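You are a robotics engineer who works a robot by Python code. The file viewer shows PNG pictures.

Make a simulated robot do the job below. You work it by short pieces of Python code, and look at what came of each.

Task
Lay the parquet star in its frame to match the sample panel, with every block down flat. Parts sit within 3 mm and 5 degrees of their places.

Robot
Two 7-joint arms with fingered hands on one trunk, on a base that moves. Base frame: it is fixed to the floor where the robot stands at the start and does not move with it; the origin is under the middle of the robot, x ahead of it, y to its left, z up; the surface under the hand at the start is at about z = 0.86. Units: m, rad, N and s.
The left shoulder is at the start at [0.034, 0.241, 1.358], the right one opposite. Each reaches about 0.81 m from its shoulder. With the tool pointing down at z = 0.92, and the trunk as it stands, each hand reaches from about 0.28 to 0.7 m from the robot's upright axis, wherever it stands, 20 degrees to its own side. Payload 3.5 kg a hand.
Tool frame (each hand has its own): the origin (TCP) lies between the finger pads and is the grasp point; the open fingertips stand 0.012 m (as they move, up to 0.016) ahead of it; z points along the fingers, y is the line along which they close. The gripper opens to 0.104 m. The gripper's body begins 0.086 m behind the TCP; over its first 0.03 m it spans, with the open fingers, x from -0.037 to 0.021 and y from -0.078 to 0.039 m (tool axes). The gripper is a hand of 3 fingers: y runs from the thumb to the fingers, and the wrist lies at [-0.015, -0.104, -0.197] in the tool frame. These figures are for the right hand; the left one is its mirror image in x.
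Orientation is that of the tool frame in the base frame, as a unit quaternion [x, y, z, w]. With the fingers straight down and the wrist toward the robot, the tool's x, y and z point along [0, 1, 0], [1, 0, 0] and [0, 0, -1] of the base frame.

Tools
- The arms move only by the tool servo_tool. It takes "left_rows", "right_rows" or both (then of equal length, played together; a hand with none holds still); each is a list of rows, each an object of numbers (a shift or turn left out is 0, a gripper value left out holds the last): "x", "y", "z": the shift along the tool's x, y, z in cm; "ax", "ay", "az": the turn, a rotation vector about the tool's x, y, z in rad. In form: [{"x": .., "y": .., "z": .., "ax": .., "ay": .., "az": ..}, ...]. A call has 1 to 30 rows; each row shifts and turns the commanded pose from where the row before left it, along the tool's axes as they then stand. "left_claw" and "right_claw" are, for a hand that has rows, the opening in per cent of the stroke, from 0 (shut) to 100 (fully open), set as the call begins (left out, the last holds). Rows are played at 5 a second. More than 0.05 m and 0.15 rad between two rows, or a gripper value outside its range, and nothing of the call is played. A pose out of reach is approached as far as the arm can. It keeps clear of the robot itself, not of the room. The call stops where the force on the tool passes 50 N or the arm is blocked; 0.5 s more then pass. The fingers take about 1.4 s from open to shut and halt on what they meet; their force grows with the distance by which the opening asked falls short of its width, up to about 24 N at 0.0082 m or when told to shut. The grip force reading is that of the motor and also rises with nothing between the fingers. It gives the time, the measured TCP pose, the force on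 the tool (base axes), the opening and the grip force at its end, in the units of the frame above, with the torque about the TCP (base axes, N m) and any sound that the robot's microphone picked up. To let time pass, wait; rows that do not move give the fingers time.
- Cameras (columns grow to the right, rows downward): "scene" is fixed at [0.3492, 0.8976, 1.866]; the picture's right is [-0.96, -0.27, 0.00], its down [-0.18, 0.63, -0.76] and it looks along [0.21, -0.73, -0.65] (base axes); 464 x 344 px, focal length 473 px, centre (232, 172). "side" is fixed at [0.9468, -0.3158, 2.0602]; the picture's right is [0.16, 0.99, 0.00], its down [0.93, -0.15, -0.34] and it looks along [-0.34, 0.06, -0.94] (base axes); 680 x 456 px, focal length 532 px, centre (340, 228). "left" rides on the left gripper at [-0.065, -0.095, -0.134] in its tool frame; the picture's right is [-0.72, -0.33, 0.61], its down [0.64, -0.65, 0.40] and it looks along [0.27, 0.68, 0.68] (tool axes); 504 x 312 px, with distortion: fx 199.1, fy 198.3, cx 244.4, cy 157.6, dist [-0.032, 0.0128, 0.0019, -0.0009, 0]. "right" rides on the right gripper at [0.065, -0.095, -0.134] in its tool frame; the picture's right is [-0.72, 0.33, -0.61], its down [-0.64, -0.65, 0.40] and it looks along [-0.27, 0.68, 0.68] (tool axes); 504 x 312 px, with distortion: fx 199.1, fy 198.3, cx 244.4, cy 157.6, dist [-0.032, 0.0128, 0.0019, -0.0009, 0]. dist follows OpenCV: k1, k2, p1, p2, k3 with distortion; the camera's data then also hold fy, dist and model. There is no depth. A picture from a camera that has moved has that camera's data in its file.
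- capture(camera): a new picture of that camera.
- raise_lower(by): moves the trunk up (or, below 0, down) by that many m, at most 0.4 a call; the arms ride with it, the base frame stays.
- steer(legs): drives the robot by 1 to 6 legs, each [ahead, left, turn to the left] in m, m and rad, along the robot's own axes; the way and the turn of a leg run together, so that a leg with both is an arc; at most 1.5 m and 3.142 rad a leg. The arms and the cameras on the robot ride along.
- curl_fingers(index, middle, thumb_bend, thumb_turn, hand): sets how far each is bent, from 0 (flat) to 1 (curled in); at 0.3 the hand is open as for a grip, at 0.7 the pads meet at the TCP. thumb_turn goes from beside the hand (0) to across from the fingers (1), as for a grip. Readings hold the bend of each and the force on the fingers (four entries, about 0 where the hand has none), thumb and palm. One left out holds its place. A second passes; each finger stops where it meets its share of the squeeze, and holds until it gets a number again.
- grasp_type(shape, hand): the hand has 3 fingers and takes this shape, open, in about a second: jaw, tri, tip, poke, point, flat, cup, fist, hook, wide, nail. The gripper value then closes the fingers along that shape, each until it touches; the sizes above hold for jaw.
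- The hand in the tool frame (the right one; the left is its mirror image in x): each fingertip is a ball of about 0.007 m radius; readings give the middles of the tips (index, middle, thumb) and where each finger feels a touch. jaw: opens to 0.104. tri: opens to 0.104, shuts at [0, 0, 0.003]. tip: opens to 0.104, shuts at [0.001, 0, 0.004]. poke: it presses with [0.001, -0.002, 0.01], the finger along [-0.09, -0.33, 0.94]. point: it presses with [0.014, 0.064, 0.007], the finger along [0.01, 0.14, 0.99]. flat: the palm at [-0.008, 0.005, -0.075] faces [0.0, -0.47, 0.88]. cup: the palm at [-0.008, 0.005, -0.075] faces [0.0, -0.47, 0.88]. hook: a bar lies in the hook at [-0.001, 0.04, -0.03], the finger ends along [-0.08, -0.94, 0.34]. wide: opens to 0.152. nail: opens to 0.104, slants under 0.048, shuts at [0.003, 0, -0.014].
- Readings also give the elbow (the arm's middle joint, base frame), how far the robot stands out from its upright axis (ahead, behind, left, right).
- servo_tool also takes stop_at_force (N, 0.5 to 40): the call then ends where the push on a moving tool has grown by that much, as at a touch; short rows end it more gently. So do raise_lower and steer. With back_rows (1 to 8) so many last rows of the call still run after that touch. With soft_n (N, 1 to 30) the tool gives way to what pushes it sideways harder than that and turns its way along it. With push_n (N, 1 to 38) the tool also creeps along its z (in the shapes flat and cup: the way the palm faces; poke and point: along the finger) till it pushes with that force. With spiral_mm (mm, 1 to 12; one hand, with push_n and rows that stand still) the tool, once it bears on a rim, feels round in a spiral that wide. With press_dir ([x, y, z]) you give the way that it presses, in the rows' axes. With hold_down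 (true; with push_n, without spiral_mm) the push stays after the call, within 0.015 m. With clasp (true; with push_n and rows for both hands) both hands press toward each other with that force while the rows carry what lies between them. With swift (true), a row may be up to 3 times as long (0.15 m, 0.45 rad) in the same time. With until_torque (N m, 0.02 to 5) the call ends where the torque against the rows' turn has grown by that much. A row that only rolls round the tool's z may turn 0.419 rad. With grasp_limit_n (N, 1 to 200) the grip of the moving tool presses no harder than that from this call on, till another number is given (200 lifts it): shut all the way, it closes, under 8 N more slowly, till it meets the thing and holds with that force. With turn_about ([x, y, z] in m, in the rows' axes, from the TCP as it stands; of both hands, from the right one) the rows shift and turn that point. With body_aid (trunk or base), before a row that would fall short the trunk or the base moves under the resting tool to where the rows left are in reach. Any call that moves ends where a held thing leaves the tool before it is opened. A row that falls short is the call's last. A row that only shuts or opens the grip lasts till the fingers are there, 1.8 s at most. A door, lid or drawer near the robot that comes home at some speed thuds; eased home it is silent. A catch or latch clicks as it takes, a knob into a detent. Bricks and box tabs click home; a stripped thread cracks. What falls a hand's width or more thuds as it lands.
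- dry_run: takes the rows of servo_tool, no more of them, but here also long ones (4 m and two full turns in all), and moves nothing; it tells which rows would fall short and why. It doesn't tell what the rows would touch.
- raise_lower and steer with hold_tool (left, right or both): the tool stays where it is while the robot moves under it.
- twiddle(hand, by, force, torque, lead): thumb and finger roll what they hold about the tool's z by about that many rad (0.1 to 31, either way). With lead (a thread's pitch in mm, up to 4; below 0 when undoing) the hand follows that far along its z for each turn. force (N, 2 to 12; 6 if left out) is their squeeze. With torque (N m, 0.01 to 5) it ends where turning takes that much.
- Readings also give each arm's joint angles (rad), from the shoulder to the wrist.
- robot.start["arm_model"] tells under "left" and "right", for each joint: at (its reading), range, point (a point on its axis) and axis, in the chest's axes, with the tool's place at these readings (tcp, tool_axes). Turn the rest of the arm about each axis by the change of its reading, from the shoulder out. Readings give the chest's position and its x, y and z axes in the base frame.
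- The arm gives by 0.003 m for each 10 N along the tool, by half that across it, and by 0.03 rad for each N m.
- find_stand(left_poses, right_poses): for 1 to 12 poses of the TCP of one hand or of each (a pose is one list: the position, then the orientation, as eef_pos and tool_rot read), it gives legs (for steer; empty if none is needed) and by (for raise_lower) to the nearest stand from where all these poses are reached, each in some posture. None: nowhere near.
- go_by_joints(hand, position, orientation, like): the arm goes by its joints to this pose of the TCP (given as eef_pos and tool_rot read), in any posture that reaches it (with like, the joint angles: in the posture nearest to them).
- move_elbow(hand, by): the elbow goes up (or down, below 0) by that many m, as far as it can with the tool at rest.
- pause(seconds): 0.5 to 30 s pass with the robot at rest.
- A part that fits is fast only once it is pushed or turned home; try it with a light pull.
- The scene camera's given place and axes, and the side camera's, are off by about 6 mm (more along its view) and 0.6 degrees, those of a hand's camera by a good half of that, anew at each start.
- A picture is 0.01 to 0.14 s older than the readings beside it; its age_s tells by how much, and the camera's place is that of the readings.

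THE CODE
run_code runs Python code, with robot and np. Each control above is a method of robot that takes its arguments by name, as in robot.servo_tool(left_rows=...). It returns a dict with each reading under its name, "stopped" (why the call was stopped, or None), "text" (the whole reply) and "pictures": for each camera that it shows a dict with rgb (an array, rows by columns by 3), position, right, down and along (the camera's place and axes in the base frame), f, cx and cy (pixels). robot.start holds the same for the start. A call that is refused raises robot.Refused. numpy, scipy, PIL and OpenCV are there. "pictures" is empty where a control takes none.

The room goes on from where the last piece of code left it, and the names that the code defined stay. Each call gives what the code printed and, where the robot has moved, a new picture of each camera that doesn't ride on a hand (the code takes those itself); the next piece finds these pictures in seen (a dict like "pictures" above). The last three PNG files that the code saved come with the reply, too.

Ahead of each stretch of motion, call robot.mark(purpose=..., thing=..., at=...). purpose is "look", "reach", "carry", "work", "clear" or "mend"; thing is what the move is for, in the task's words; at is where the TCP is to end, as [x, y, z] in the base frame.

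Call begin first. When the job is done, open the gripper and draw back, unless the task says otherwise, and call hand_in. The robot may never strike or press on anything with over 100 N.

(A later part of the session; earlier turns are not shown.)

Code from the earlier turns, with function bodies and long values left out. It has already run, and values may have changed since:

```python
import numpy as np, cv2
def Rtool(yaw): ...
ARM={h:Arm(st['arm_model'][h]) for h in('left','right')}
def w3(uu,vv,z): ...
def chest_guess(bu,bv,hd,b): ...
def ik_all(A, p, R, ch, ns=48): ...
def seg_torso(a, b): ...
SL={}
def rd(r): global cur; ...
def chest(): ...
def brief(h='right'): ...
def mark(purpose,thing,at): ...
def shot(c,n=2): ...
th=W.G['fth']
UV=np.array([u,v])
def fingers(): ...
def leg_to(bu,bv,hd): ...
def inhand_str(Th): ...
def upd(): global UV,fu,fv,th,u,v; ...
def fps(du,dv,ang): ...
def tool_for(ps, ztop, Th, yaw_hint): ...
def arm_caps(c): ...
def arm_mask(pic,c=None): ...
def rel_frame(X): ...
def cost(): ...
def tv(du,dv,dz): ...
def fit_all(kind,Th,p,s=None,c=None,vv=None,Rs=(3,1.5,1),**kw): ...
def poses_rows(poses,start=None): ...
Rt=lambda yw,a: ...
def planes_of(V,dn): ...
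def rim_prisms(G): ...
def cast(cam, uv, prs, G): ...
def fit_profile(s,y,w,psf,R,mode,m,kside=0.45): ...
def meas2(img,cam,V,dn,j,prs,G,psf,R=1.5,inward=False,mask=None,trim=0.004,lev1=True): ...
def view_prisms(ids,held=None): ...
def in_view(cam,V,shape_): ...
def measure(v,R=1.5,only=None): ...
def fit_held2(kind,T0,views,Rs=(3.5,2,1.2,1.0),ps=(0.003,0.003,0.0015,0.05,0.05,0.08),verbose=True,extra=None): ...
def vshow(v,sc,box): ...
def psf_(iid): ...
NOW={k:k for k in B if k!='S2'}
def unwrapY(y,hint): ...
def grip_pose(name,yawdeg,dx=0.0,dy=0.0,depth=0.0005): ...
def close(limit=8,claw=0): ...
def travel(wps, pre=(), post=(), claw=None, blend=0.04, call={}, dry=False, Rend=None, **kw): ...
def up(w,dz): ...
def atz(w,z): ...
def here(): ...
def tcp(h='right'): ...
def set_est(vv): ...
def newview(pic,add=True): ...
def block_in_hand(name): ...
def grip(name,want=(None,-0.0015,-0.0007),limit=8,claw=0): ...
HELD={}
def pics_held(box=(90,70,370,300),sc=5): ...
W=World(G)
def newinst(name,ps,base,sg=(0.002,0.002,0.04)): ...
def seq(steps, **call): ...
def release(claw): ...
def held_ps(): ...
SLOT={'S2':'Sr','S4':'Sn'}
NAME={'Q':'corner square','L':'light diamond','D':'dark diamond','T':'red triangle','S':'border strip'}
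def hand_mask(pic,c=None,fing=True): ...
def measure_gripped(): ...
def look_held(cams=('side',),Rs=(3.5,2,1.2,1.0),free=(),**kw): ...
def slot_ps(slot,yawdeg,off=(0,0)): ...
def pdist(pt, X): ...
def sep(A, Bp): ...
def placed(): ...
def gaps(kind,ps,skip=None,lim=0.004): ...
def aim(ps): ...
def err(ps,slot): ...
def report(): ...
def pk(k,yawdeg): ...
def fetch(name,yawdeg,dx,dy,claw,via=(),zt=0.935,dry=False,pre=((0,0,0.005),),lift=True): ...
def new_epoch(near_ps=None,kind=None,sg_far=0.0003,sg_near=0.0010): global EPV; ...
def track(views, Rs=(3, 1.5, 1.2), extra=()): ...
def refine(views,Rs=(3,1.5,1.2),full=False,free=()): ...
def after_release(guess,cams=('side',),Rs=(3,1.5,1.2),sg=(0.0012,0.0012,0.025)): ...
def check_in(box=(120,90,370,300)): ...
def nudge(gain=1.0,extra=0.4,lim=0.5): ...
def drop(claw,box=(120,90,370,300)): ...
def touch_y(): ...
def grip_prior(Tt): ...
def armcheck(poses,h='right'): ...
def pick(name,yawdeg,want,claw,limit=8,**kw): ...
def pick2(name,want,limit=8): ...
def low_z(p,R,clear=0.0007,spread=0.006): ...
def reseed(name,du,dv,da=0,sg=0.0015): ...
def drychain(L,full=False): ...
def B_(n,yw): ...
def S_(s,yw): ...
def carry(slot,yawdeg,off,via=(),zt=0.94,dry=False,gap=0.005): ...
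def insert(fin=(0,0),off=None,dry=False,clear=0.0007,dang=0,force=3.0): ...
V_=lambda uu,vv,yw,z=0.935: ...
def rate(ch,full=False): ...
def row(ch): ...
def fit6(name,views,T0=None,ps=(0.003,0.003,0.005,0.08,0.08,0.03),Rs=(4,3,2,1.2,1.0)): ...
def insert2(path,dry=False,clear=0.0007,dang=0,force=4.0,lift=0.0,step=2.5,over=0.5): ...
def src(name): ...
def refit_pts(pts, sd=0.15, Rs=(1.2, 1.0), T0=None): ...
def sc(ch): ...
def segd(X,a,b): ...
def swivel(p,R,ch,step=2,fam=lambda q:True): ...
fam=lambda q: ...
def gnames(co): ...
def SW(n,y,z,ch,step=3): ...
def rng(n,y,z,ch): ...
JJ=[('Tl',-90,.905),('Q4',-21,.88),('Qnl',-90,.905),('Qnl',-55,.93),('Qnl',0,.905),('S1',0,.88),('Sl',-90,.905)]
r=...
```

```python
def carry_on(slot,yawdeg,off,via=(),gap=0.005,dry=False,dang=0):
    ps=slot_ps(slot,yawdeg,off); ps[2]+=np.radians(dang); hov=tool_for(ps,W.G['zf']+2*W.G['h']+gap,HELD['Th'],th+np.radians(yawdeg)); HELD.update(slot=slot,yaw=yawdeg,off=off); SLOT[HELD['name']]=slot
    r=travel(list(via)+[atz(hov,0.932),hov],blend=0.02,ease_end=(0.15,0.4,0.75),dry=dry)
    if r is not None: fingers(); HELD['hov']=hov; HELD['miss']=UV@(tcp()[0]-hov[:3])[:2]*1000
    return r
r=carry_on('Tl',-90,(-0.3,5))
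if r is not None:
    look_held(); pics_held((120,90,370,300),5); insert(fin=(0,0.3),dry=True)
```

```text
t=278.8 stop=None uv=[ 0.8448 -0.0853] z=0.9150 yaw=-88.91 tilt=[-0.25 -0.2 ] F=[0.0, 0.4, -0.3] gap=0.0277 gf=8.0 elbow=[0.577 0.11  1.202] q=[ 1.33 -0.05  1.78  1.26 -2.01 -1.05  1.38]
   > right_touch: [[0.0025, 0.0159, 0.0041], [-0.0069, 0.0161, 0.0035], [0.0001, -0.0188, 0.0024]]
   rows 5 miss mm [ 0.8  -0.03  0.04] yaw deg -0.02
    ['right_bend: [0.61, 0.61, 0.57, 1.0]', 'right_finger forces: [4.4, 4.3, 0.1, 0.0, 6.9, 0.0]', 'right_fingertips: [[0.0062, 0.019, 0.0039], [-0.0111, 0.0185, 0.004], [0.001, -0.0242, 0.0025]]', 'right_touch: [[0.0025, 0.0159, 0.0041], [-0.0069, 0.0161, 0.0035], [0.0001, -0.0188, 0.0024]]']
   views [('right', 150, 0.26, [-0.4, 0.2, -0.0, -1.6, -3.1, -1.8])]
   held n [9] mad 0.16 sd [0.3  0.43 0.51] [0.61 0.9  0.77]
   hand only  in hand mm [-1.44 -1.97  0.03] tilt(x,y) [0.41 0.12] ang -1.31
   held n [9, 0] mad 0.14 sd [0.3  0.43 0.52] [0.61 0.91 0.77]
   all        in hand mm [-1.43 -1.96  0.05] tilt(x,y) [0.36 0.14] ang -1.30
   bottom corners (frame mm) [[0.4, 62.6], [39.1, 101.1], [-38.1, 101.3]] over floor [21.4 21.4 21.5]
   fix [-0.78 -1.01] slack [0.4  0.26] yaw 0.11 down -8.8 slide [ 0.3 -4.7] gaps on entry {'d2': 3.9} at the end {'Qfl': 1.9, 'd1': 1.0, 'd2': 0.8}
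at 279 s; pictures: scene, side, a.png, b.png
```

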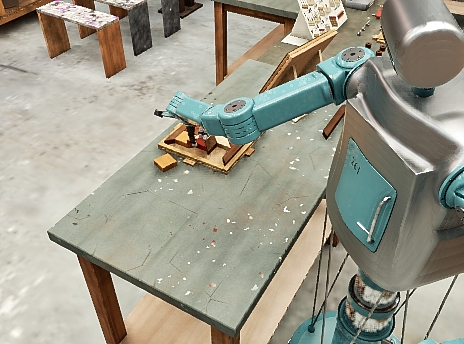

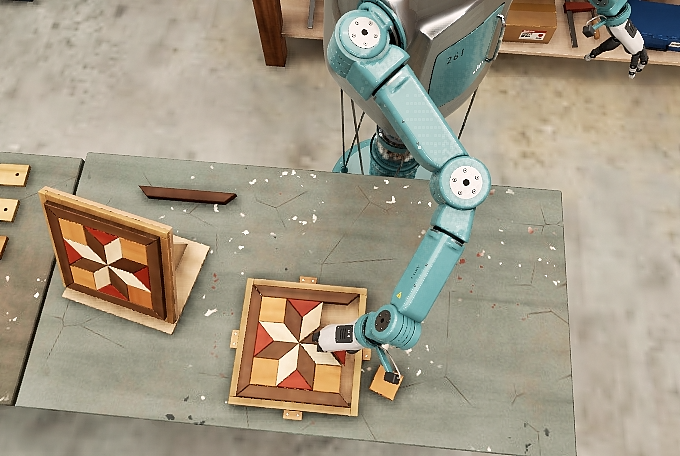

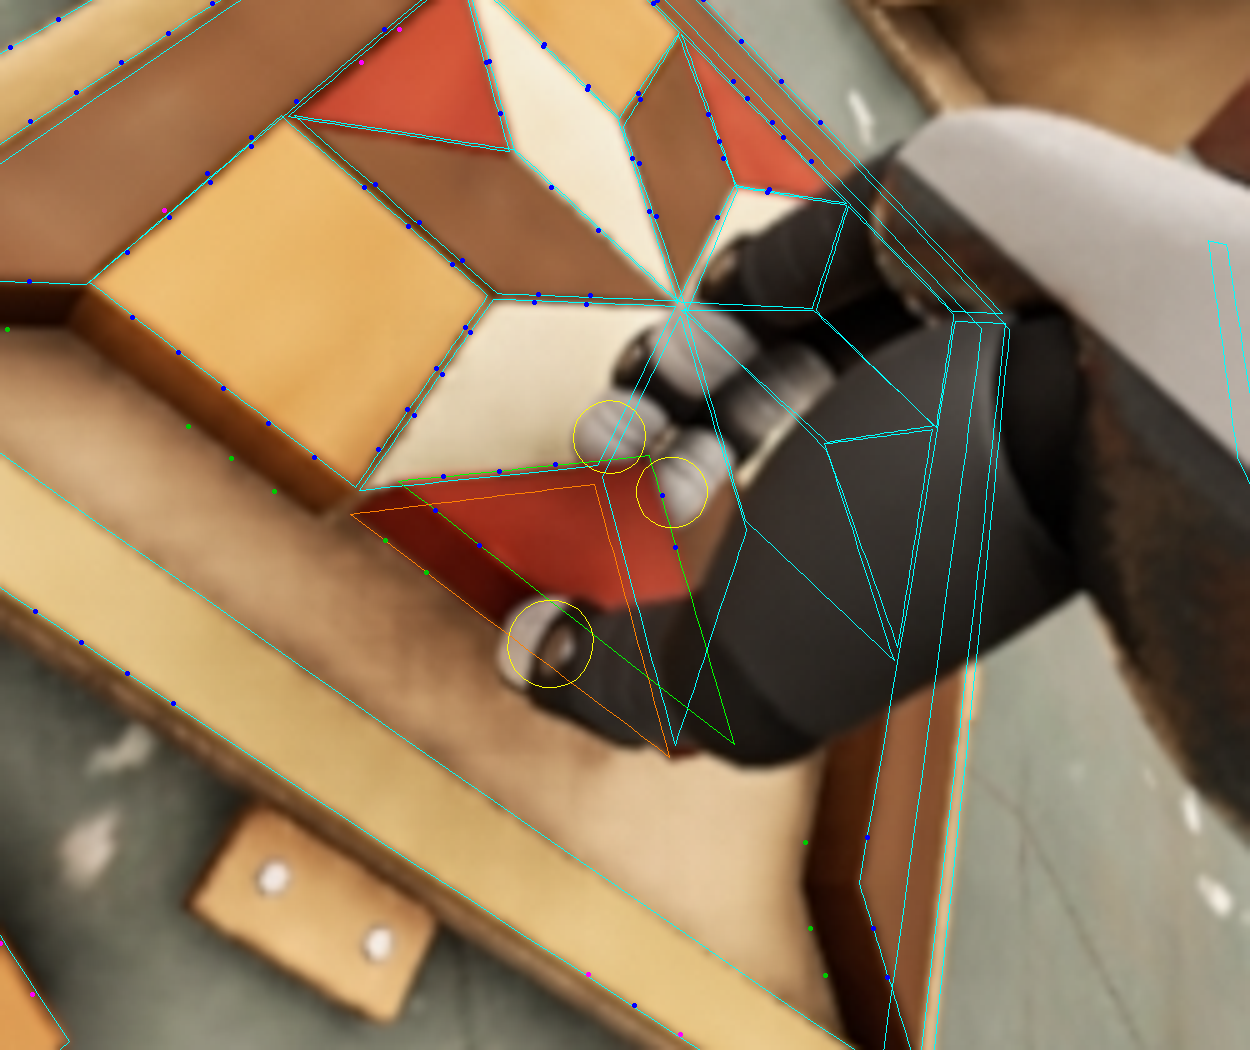

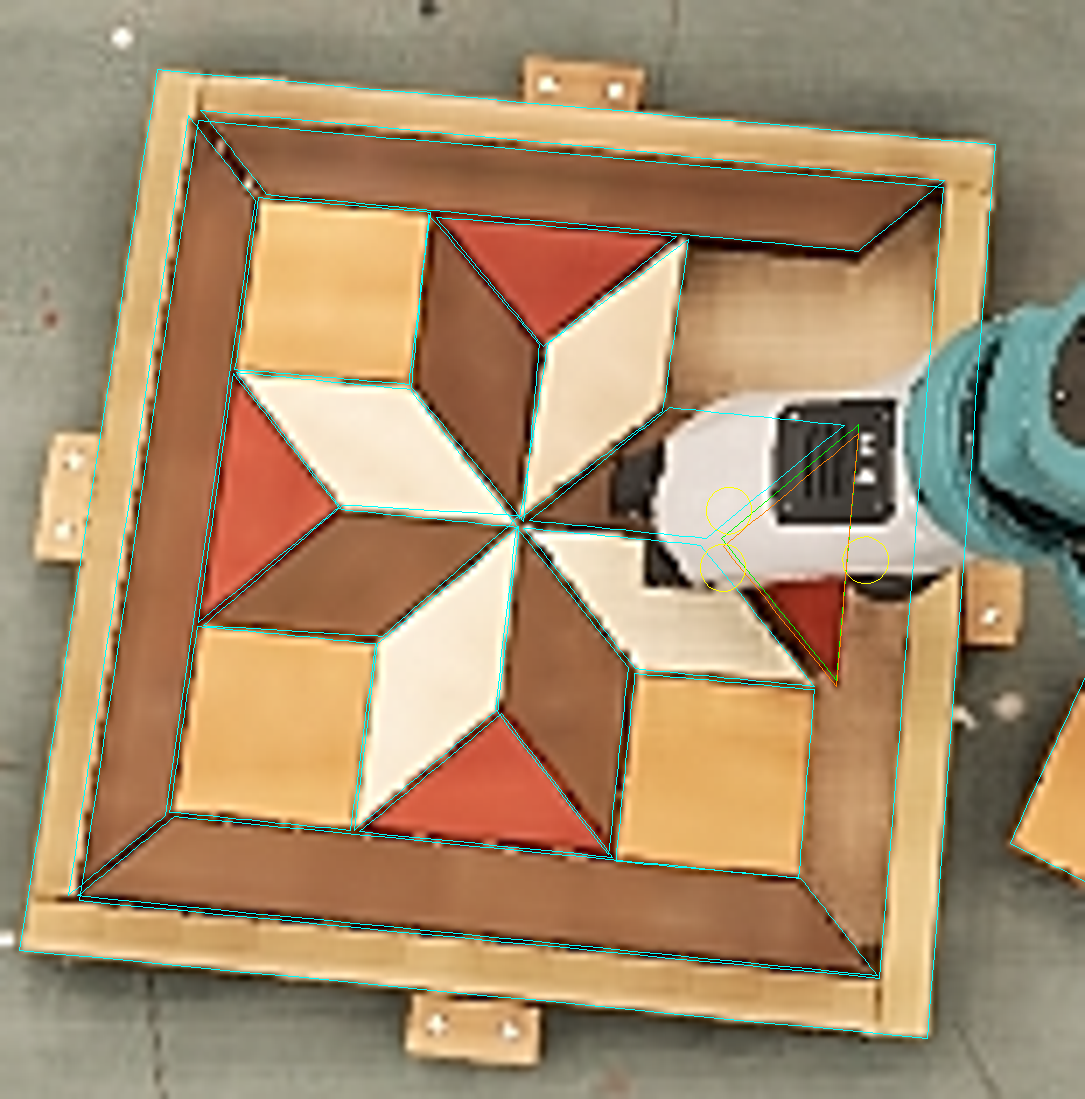

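```python
hv=HELD['views'][0]; v2=newview(shot('right')); v2['held']=hv['held']; s2=newview(shot('side')); s2['held']=hv['held']
track([v2,s2]); report(); set_est(v2)
mark('carry',NAME['T'],tcp()[0]+tv(0,-0.0055,-0.009))
insert(fin=(0.2,0.7),force=4)
g=check_in()
```

```text
views [('right', 149, 0.24, [-0.4, 0.2, 0.0, -1.6, -3.2, -1.8]), ('side', 163, 0.17, '')]
   S2 Sr [-0.07 -1.96 -0.07] {'Qnr': 1.0, 'd5': 2.0, 'Tr': 1.1, 'Qfr': 1.2, 'Sf': 1.9}
   S4 Sn [-1.08  1.09 -0.33] {'Qnr': 0.7, 'd4': 2.1, 'Tn': 0.7, 'd3': 0.9}
   Q2 Qnr [-1.07 -1.28  0.38] {'Sr': 1.0, 'Sn': 0.7, 'd4': -0.2, 'd5': 0.9, 'Tr': 1.3, 'Tn': 2.1}
   D2 d4 [-0.69 -0.69  1.9 ] {'Sn': 2.1, 'Qnr': -0.2, 'd5': 0.6, 'd6': -0.0, 'd7': 2.5, 'Tn': 0.4, 'd3': -1.8, 'd1': 1.8, 'd2': 1.2}
   L4 d5 [-0.26 -0.89 -0.41] {'Sr': 2.0, 'Qnr': 0.9, 'd4': 0.6, 'Tr': 0.4, 'd6': -3.8, 'd7': 0.0, 'd0': 0.0, 'd3': 2.1, 'd1': 1.3}
   T3 Tr [-0.99 -1.43  0.15] {'Sr': 1.1, 'Qnr': 1.3, 'd5': 0.4, 'd6': 0.2, 'Qfr': 1.1}
   D3 d6 [-2.53 -0.22  1.95] {'d4': -0.0, 'd5': -3.8, 'Tr': 0.2, 'Qfr': 0.3, 'd7': 0.8, 'd0': 2.1, 'd3': 0.3}
   Q3 Qfr [-1.09 -1.34 -0.24] {'Sr': 1.2, 'Tr': 1.1, 'd6': 0.3, 'd7': 0.8, 'Tf': 2.7, 'Sf': 1.1}
   L3 d7 [-0.87 -1.01  0.12] {'d4': 2.5, 'd5': 0.0, 'd6': 0.8, 'Qfr': 0.8, 'd0': -0.8, 'Tf': 1.3, 'Sf': 1.2, 'd3': 1.7, 'd1': 1.6}
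   D1 d0 [-0.7  -2.26  0.06] {'d5': 0.0, 'd6': 2.1, 'd7': -0.8, 'Qfl': 2.3, 'Tf': -0.9, 'Sf': 1.3, 'd3': 2.5, 'd1': 1.4}
   Q1 Qfl [ 0.54 -0.42  0.22] {'d0': 2.3, 'Tf': 1.1, 'Sf': -0.2, 'd1': 1.0}
   T2 Tf [-0.51 -0.01 -0.25] {'Qfr': 2.7, 'd7': 1.3, 'd0': -0.9, 'Qfl': 1.1, 'Sf': 0.8}
   S3 Sf [-0.31  0.19 -0.19] {'Sr': 1.9, 'Qfr': 1.1, 'd7': 1.2, 'd0': 1.3, 'Qfl': -0.2, 'Tf': 0.8}
   T1 Tn [-0.35 -0.54  0.7 ] {'Sn': 0.7, 'Qnr': 2.1, 'd4': 0.4, 'd3': -0.0}
   L2 d3 [-1.49  0.32 -2.12] {'Sn': 0.9, 'd4': -1.8, 'd5': 2.1, 'd6': 0.3, 'd7': 1.7, 'd0': 2.5, 'Tn': -0.0, 'd1': 2.9, 'd2': 0.7}
   L1 d1 [-0.16 -0.36 -0.21] {'d4': 1.8, 'd5': 1.3, 'd7': 1.6, 'd0': 1.4, 'Qfl': 1.0, 'd3': 2.9, 'd2': 2.2}
   D4 d2 [-1.92  1.42 -0.48] {'d4': 1.2, 'd3': 0.7, 'd1': 2.2}
   fix [-0.79 -1.01] slack [0.41 0.26] yaw 0.11 down -8.7 slide [ 0.5 -4.3] gaps on entry {'d2': 3.9} at the end {'Qfl': 1.9, 'd1': 1.1, 'd2': 1.3}
t=280.2 stop=None uv=[ 0.8457 -0.0911] z=0.9059 yaw=-88.91 tilt=[-0.25 -0.2 ] F=[0.5, -0.4, -1.4] gap=0.0279 gf=7.8 elbow=[0.579 0.102 1.198] q=[ 1.33 -0.03  1.82  1.24 -2.03 -1.02  1.4 ]
   > right_touch: [[0.0031, 0.015, 0.0042], [-0.0066, 0.0159, 0.0039], [-0.0006, -0.0193, 0.0028]]
    ['right_bend: [0.61, 0.61, 0.57, 1.0]', 'right_finger forces: [4.9, 4.5, 0.1, 0.0, 7.4, 0.0]', 'right_fingertips: [[0.0052, 0.0184, 0.004], [-0.0111, 0.0185, 0.004], [0.001, -0.0242, 0.0025]]', 'right_touch: [[0.0031, 0.015, 0.0042], [-0.0066, 0.0159, 0.0039], [-0.0006, -0.0193, 0.0028]]']
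   views [('right', 151, 0.16, [-0.3, 1.0, -0.5, -0.8, -4.0, -0.3])]
   held n [8] mad 0.10 sd [0.33 0.48 0.53] [0.83 0.93 0.91]
   hand only  in hand mm [-1.48 -1.98  0.06] tilt(x,y) [0.49 0.04] ang -1.40
   held n [8, 0] mad 0.09 sd [0.33 0.48 0.53] [0.83 0.93 0.91]
   all        in hand mm [-1.48 -1.97  0.06] tilt(x,y) [0.49 0.05] ang -1.39
   bottom corners (frame mm) [[1.0, 58.1], [39.8, 96.5], [-37.4, 96.9]] over floor [13.  12.9 13.1]
   now [ 1.13  1.5  -0.25] wanted [0.2 0.7 0. ] {'Qfl': 1.2, 'd1': 0.8, 'd2': 2.6}
at 280 s; pictures: scene, side, a.png, b.png
```

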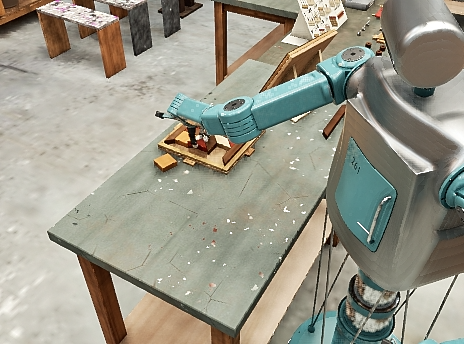

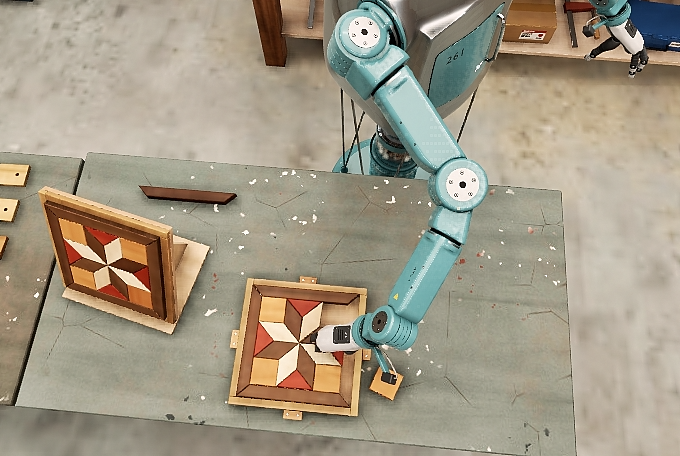

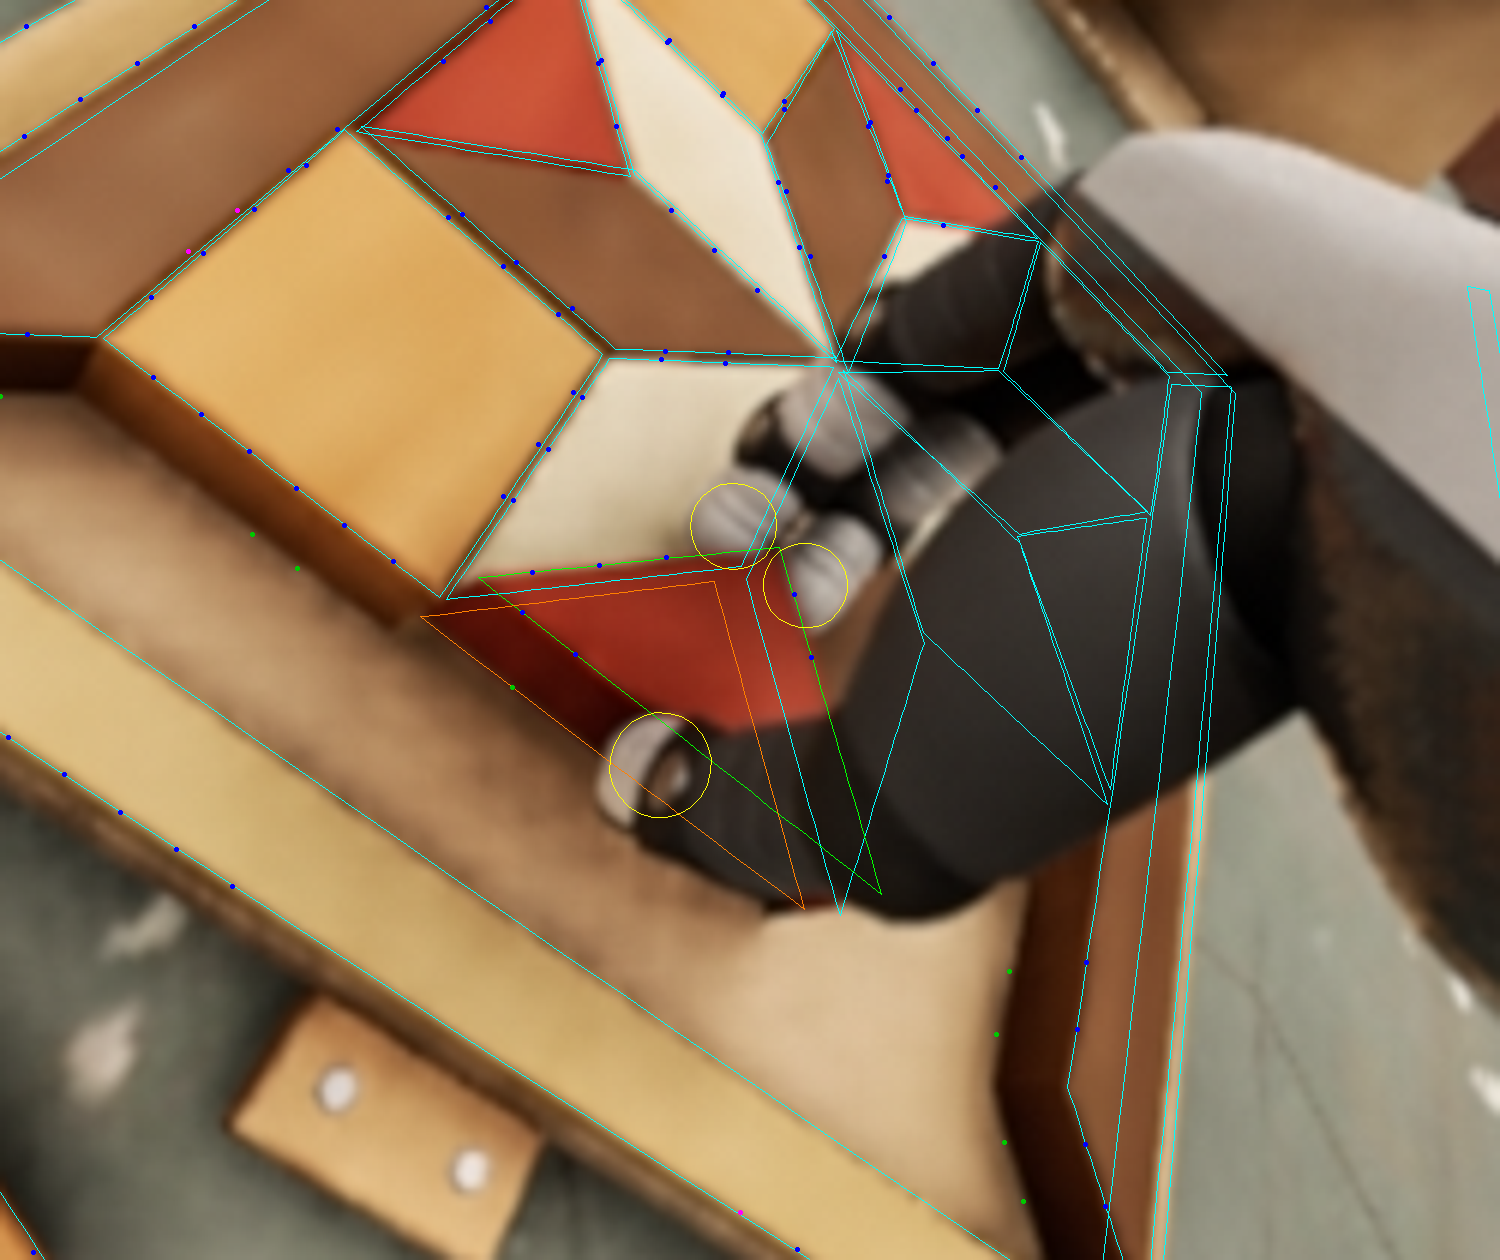

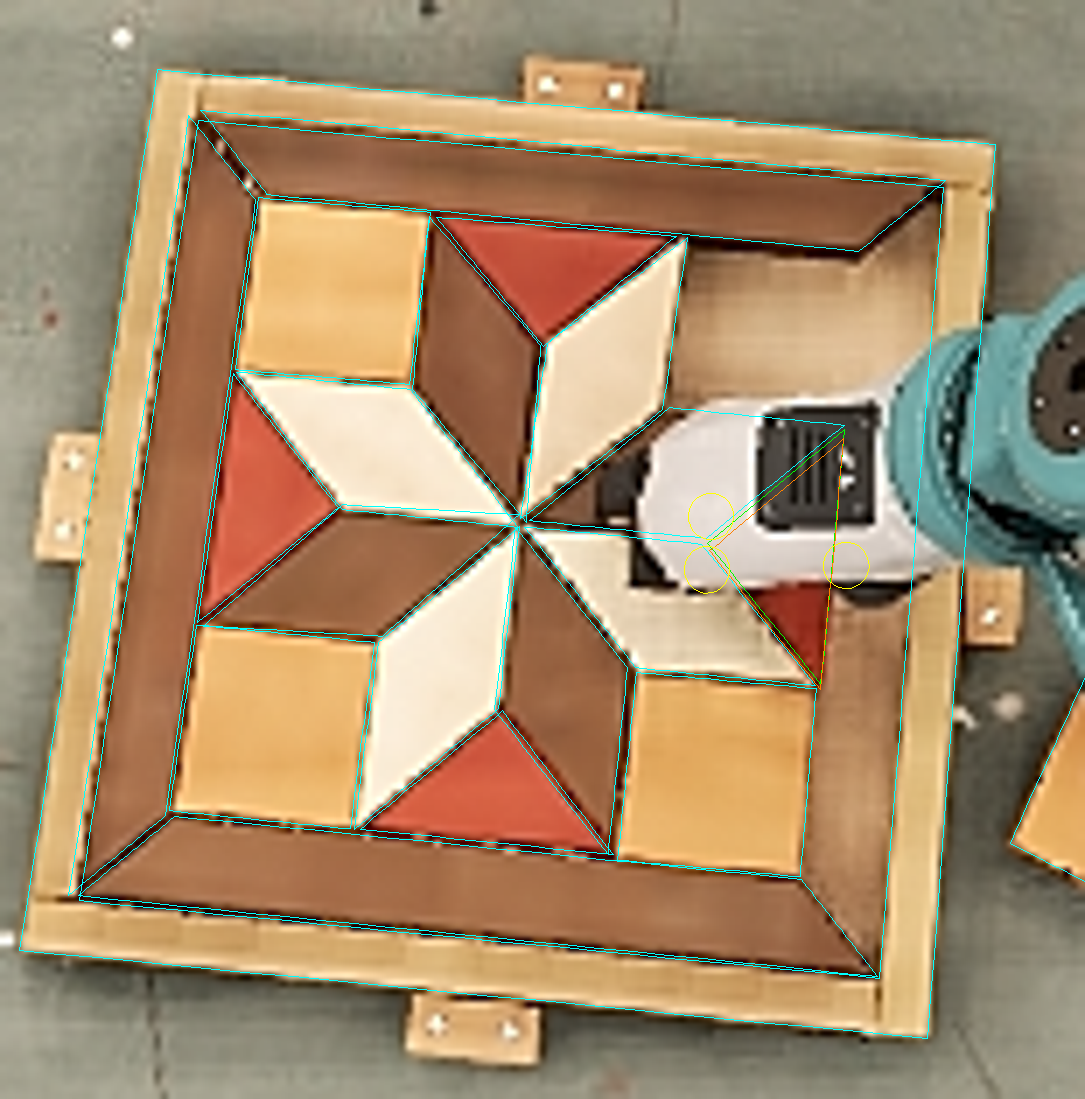

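```python
seq([(-1.2,-0.8,0)],stop_at_force=4)
g=check_in()
k=drop(45)
```

```text
t=280.7 stop=None uv=[ 0.8432 -0.0918] z=0.9048 yaw=-88.91 tilt=[-0.25 -0.2 ] F=[0.0, 1.2, -1.4] gap=0.0278 gf=8.1 elbow=[0.582 0.108 1.204] q=[ 1.35 -0.02  1.85  1.25 -2.06 -1.    1.4 ]
   > right_touch: [[0.0028, 0.015, 0.0039], [-0.0066, 0.0163, 0.0043], [-0.0011, -0.019, 0.003]]
   views [('right', 156, 0.14, [-0.8, -0.1, -0.9, -0.5, -3.1, -0.4])]
   held n [11] mad 0.29 sd [0.32 0.39 0.51] [0.65 0.91 0.77]
   hand only  in hand mm [-2.25 -1.68  0.1 ] tilt(x,y) [0.75 0.15] ang -0.18
   held n [11, 0] mad 0.29 sd [0.32 0.39 0.52] [0.65 0.91 0.76]
   all        in hand mm [-2.25 -1.67  0.1 ] tilt(x,y) [0.74 0.15] ang -0.17
   bottom corners (frame mm) [[-0.2, 56.7], [37.8, 95.9], [-39.4, 94.6]] over floor [12.7 12.5 13. ]
   now [-0.48  0.1   0.95] wanted [0.2 0.7 0. ] {'Qfl': 2.3, 'd1': 0.4, 'd2': -0.3}
t=281.9 stop=None uv=[ 0.8431 -0.0919] z=0.9050 yaw=-88.91 tilt=[-0.25 -0.2 ] F=[-0.9, -0.6, 0.0] gap=0.0457 gf=0.0 elbow=[0.584 0.105 1.204] q=[ 1.35 -0.02  1.85  1.25 -2.06 -1.    1.4 ]
    ['right_bend: [0.53, 0.51, 0.54, 1.0]', 'right_finger forces: [0.1, 0.1, 0.0, 0.1, 0.0, 0.1]', 'right_fingertips: [[0.0057, 0.0296, 0.0042], [-0.0109, 0.0305, 0.0045], [-0.0001, -0.0303, 0.0029]]']
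   views [('right', 172, 0.13, [-0.4, -0.1, -0.7, -1.3, -4.2, 0.2]), ('side', 165, 0.16, '')]
   laid T4 [0.27 1.27 0.79] drop shift [ 0.75  1.17 -0.16] sd [0.17 0.15 0.36]
   S2 Sr [-0.1  -1.73 -0.08] {'Qnr': 0.9, 'd5': 1.9, 'Tr': 0.7, 'd6': 2.9, 'Qfr': 0.7, 'Sf': 1.6}
   S4 Sn [-0.97  1.24 -0.39] {'Qnr': 0.7, 'd4': 2.1, 'Tn': 0.5, 'd3': 0.7}
   Q2 Qnr [-0.96 -1.08  0.43] {'Sr': 0.9, 'Sn': 0.7, 'd4': -0.3, 'd5': 0.5, 'Tr': 1.4, 'Tn': 1.9}
   D2 d4 [-0.68 -0.55  1.93] {'Sn': 2.1, 'Qnr': -0.3, 'd5': 0.4, 'd6': 0.0, 'd7': 2.1, 'Tn': 0.4, 'd3': -2.1, 'd1': 1.3, 'd2': 0.5}
   L4 d5 [-0.43 -0.7  -0.45] {'Sr': 1.9, 'Qnr': 0.5, 'd4': 0.4, 'Tr': 0.9, 'd6': -4.1, 'd7': -0.2, 'd0': 0.1, 'd3': 1.9, 'd1': 1.5}
   T3 Tr [-0.84 -1.64  0.1 ] {'Sr': 0.7, 'Qnr': 1.4, 'd5': 0.9, 'd6': -0.1, 'Qfr': 0.4}
   D3 d6 [-2.71 -0.51  2.36] {'Sr': 2.9, 'd4': 0.0, 'd5': -4.1, 'Tr': -0.1, 'Qfr': -0.4, 'd7': 0.8, 'd0': 2.4, 'd3': 0.6}
   Q3 Qfr [-1.68 -1.65 -0.2 ] {'Sr': 0.7, 'Tr': 0.4, 'd6': -0.4, 'd7': 1.2, 'Sf': 1.6}
   L3 d7 [-1.34 -0.92 -0.02] {'d4': 2.1, 'd5': -0.2, 'd6': 0.8, 'Qfr': 1.2, 'd0': -1.4, 'Tf': 1.0, 'Sf': 1.7, 'd3': 1.6, 'd1': 1.4, 'd2': 2.4}
   D1 d0 [-0.78 -2.71  0.08] {'d5': 0.1, 'd6': 2.4, 'd7': -1.4, 'Tf': -2.0, 'Sf': 1.5, 'd3': 2.7, 'd1': 2.0}
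   Q1 Qfl [ 0.18 -0.06 -0.07] {'Tf': 1.2, 'Sf': 0.4, 'd1': 1.1, 'Tl': 2.3}
   T2 Tf [-1.66  0.06 -0.22] {'d7': 1.0, 'd0': -2.0, 'Qfl': 1.2, 'Sf': 2.0}
   S3 Sf [-0.27  0.23 -0.28] {'Sr': 1.6, 'Qfr': 1.6, 'd7': 1.7, 'd0': 1.5, 'Qfl': 0.4, 'Tf': 2.0}
   T1 Tn [-0.44 -0.56  0.7 ] {'Sn': 0.5, 'Qnr': 1.9, 'd4': 0.4, 'd3': -0.1}
   L2 d3 [-1.53  0.21 -2.13] {'Sn': 0.7, 'd4': -2.1, 'd5': 1.9, 'd6': 0.6, 'd7': 1.6, 'd0': 2.7, 'Tn': -0.1, 'd1': 2.7, 'd2': -0.1}
   L1 d1 [-0.62 -0.34 -0.3 ] {'d4': 1.3, 'd5': 1.5, 'd7': 1.4, 'd0': 2.0, 'Qfl': 1.1, 'd3': 2.7, 'd2': 2.3, 'Tl': 0.9}
   D4 d2 [-2.51  0.83 -0.34] {'d4': 0.5, 'd7': 2.4, 'd3': -0.1, 'd1': 2.3, 'Tl': 2.1}
   T4 Tl [0.27 1.27 0.79] {'Qfl': 2.3, 'd1': 0.9, 'd2': 2.1}
at 282 s; pictures: scene, side, a.png, b.png
```

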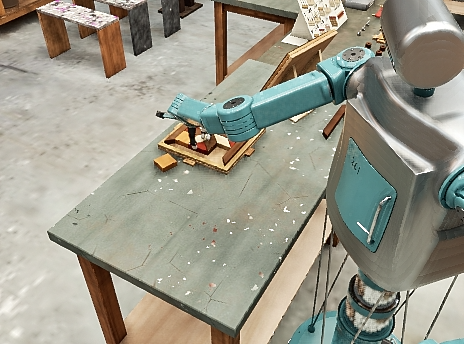

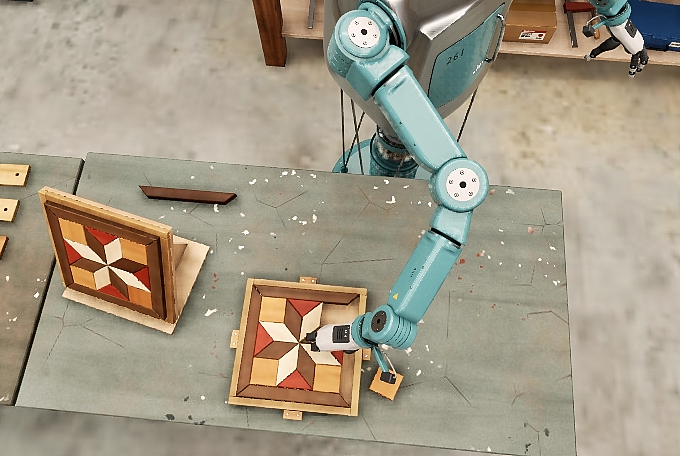

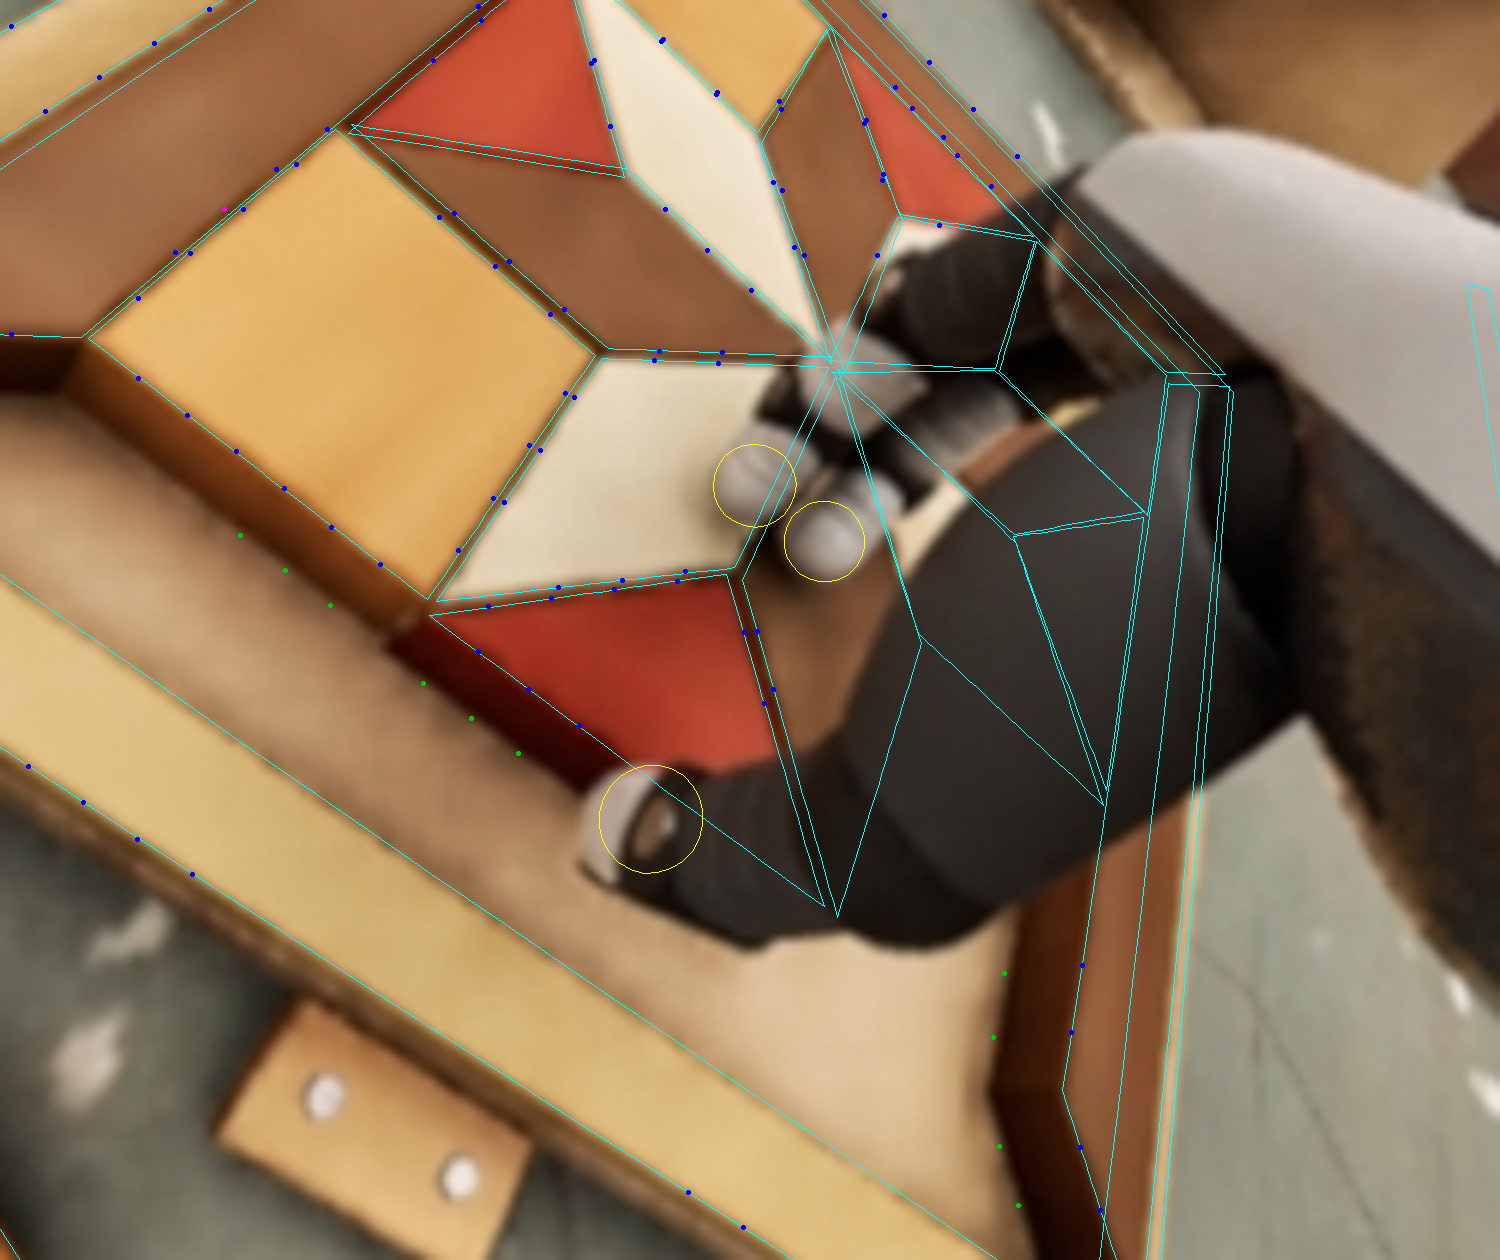

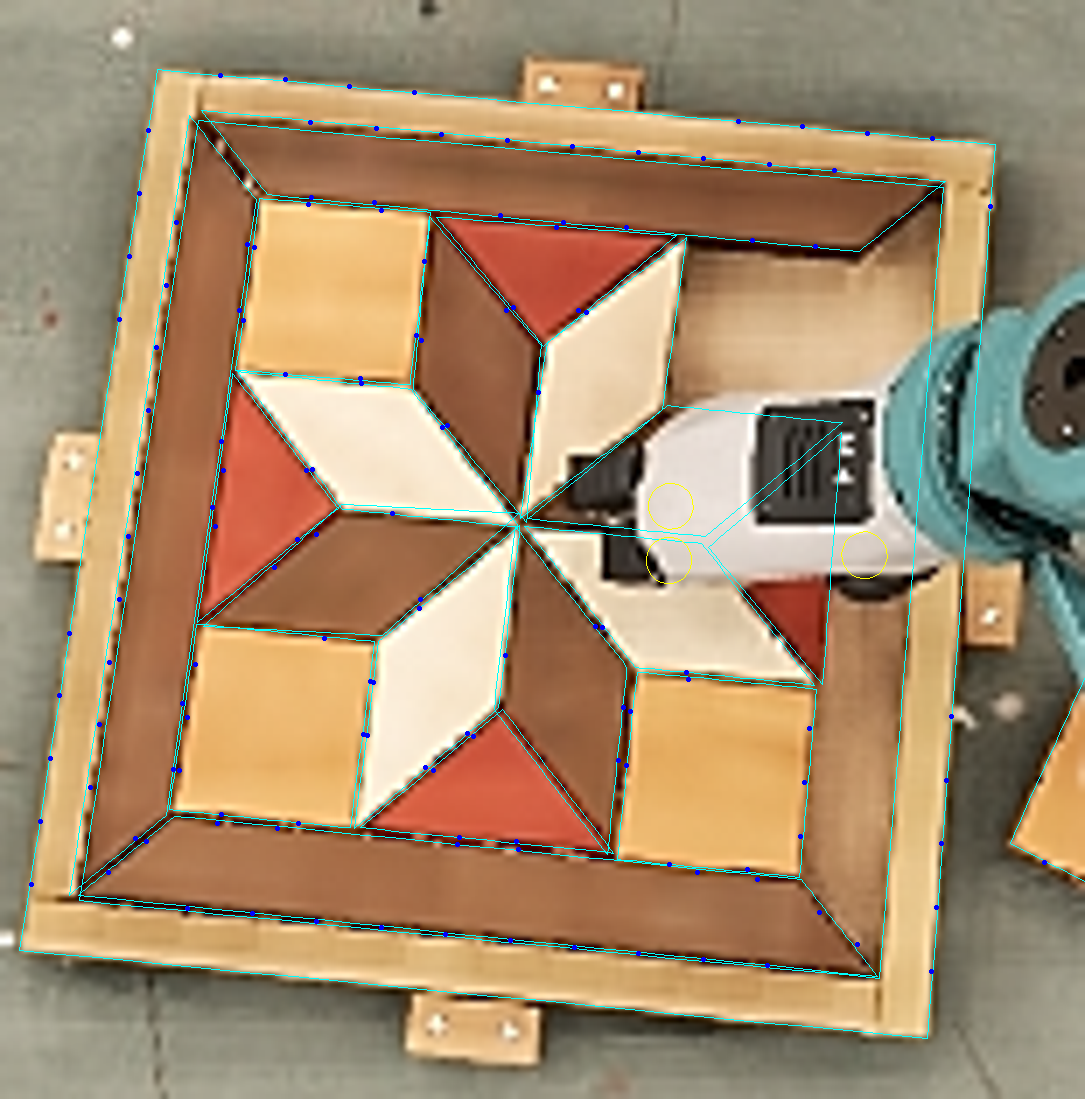

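```python
o=W.I[NOW['Q4']]; print((UV@o['ps'][:2]).round(4),np.degrees(o['ps'][2]-th).round(1))
drychain([B_('Q4',-21),S_('Qnl',0),B_('S1',0),S_('Sl',-90)])
fetch('Q4',-21,-0.003,0.001,70,dry=True)
SW('Qnl',0,0.905,chest(),3)
```

```text
[0.9057 0.0259] -110.9
[(1, 'Q4'), (2, 'Qnl'), (3, 'S1'), (4, 'Sl')]
   every row is in reach
NOT MOVED: 14 every row is in reach elbow min z 1.207 panel 0.288 ik err 0.0002 elbow end [0.6  0.1  1.26]
Qnl 0 0.905
   [ 0.46 -0.3   1.1 ] mg 0.49 pan 0.174 [-0.5, 0.7, 0.5, 2.0, 0.4, -1.2, 0.9]
   [ 0.43 -0.24  1.04] mg 0.49 pan 0.218 [-0.3, 0.4, 0.6, 2.0, 0.3, -1.3, 0.5]
   [ 0.41 -0.16  1.  ] mg 0.49 pan 0.243 [-0.1, 0.2, 0.8, 2.0, 0.1, -1.4, 0.2]
   [ 0.42 -0.07  1.  ] mg 0.38 pan 0.246 [0.2, -0.0, 1.0, 2.0, 0.0, -1.4, -0.2]
   [0.44 0.01 1.02] mg 0.23 pan 0.246 [0.4, -0.2, 1.2, 2.0, -0.1, -1.4, -0.5]
   [0.47 0.08 1.07] mg 0.17 pan 0.246 [0.8, -0.2, 1.5, 2.0, -0.2, -1.3, -0.9]
   [0.52 0.12 1.13] mg 0.20 pan 0.246 [1.1, -0.2, 1.8, 2.0, -0.3, -1.2, -1.2]
   [0.57 0.12 1.21] mg 0.32 pan 0.246 [1.4, -0.1, 2.1, 2.0, -0.4, -1.1, -1.5]
   [0.61 0.09 1.28] mg 0.26 pan 0.246 [1.7, 0.1, 2.3, 2.0, -0.4, -1.0, -1.9]
   [ 0.55 -0.33  1.24] mg 0.10 pan 0.125 [-1.1, 1.3, 0.5, 2.0, 0.4, -1.0, 1.6]
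   [ 0.51 -0.33  1.17] mg 0.45 pan 0.129 [-0.7, 1.0, 0.4, 2.0, 0.4, -1.1, 1.2]
at 282 s; pictures: scene, side
```

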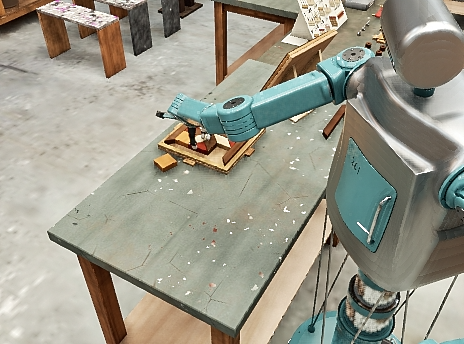

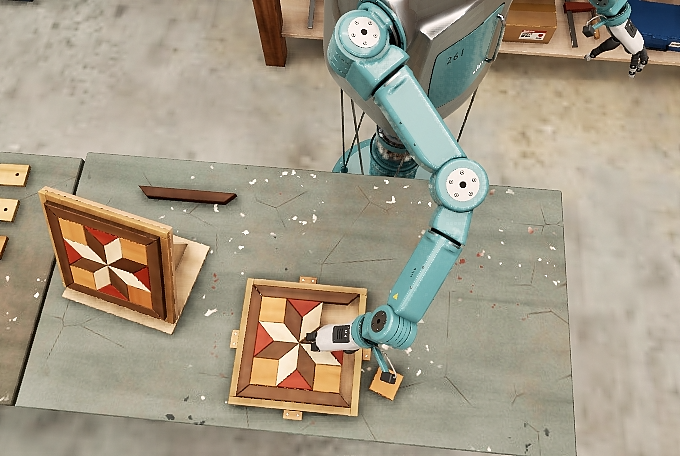

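```python
r=fetch('Q4',-20.9,-0.003,0.001,70)
vshow(HELD['views'][0],5,(130,90,350,300)).save('a.png')
```

```text
t=285.1 stop=None uv=[0.9049 0.0223] z=0.8810 yaw=-20.59 tilt=[-0.06  0.61] F=[0.2, 0.2, -0.1] gap=0.0706 gf=0.1 elbow=[0.62  0.082 1.289] q=[ 1.68  0.16  2.54  1.26 -2.47 -0.04  0.42]
   rows 14 miss mm [-0.83 -0.23  0.73] yaw deg 0.27
   views [('right', 43, 0.29, [0.4, -0.5, 0.0, -0.5, -1.9, 0.3]), ('side', 174, 0.15, '')]
    in hand mm [ 3.93 -0.96  0.32] tilt(x,y) [-0.3  -0.49] ang -90.19 z by readings 0.14
at 285 s; pictures: scene, side, a.png
```

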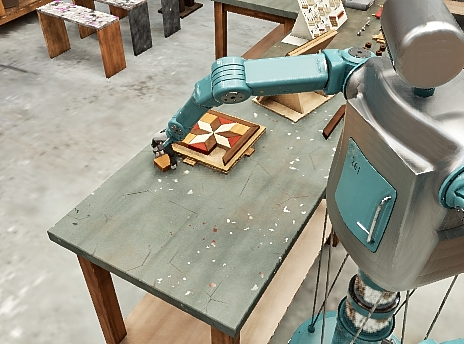

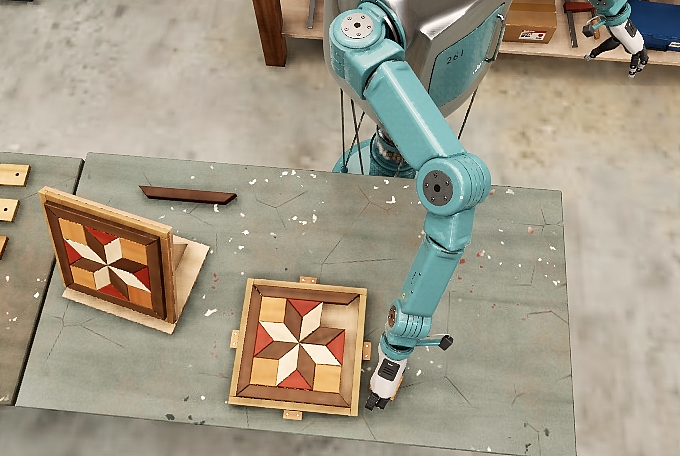

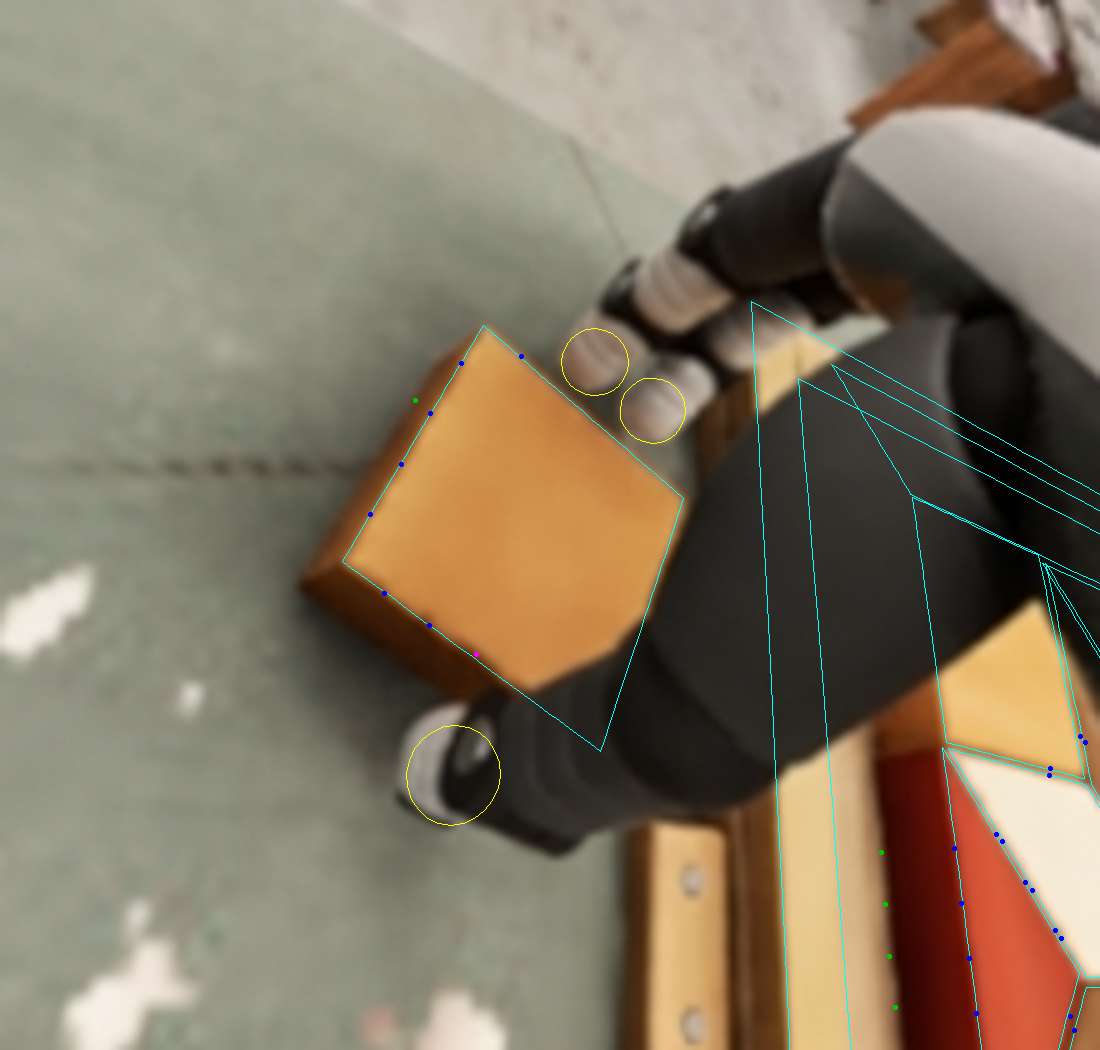

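```python
grip('Q4',want=(0.0031,-0.001,None),limit=8); measure_gripped(); pics_held((130,90,350,300),5)
```

```text
before in hand mm [ 3.93 -0.96  0.32] tilt(x,y) [-0.3  -0.49] ang -90.19 fix [0.8 0.  0. ]
t=286.8 stop=None uv=[0.9052 0.0225] z=0.8811 yaw=-20.59 tilt=[-0.06  0.61] F=[0.0, 0.0, -0.4] gap=0.0511 gf=7.5 elbow=[0.62  0.082 1.289] q=[ 1.68  0.16  2.54  1.26 -2.47 -0.05  0.42]
   > right_touch: [[0.0058, 0.0266, 0.0042], [-0.0112, 0.0269, 0.0039], [-0.0002, -0.0275, 0.0033]]
    ['right_bend: [0.51, 0.51, 0.5, 1.0]', 'right_finger forces: [4.7, 2.4, 0.0, 0.0, 7.1, 0.1]', 'right_fingertips: [[0.006, 0.0315, 0.0041], [-0.0116, 0.0323, 0.0039], [0.0008, -0.0344, 0.0034]]', 'right_touch: [[0.0058, 0.0266, 0.0042], [-0.0112, 0.0269, 0.0039], [-0.0002, -0.0275, 0.0033]]']
   views [('right', 43, 0.19, [0.3, 0.5, 0.5, -1.0, -1.7, 0.8]), ('side', 175, 0.14, '')]
   gripped in hand mm [ 4.05 -0.9  -0.27] tilt(x,y) [-0.27 -0.49] ang -90.29
at 287 s; pictures: scene, side, a.png, b.png
```

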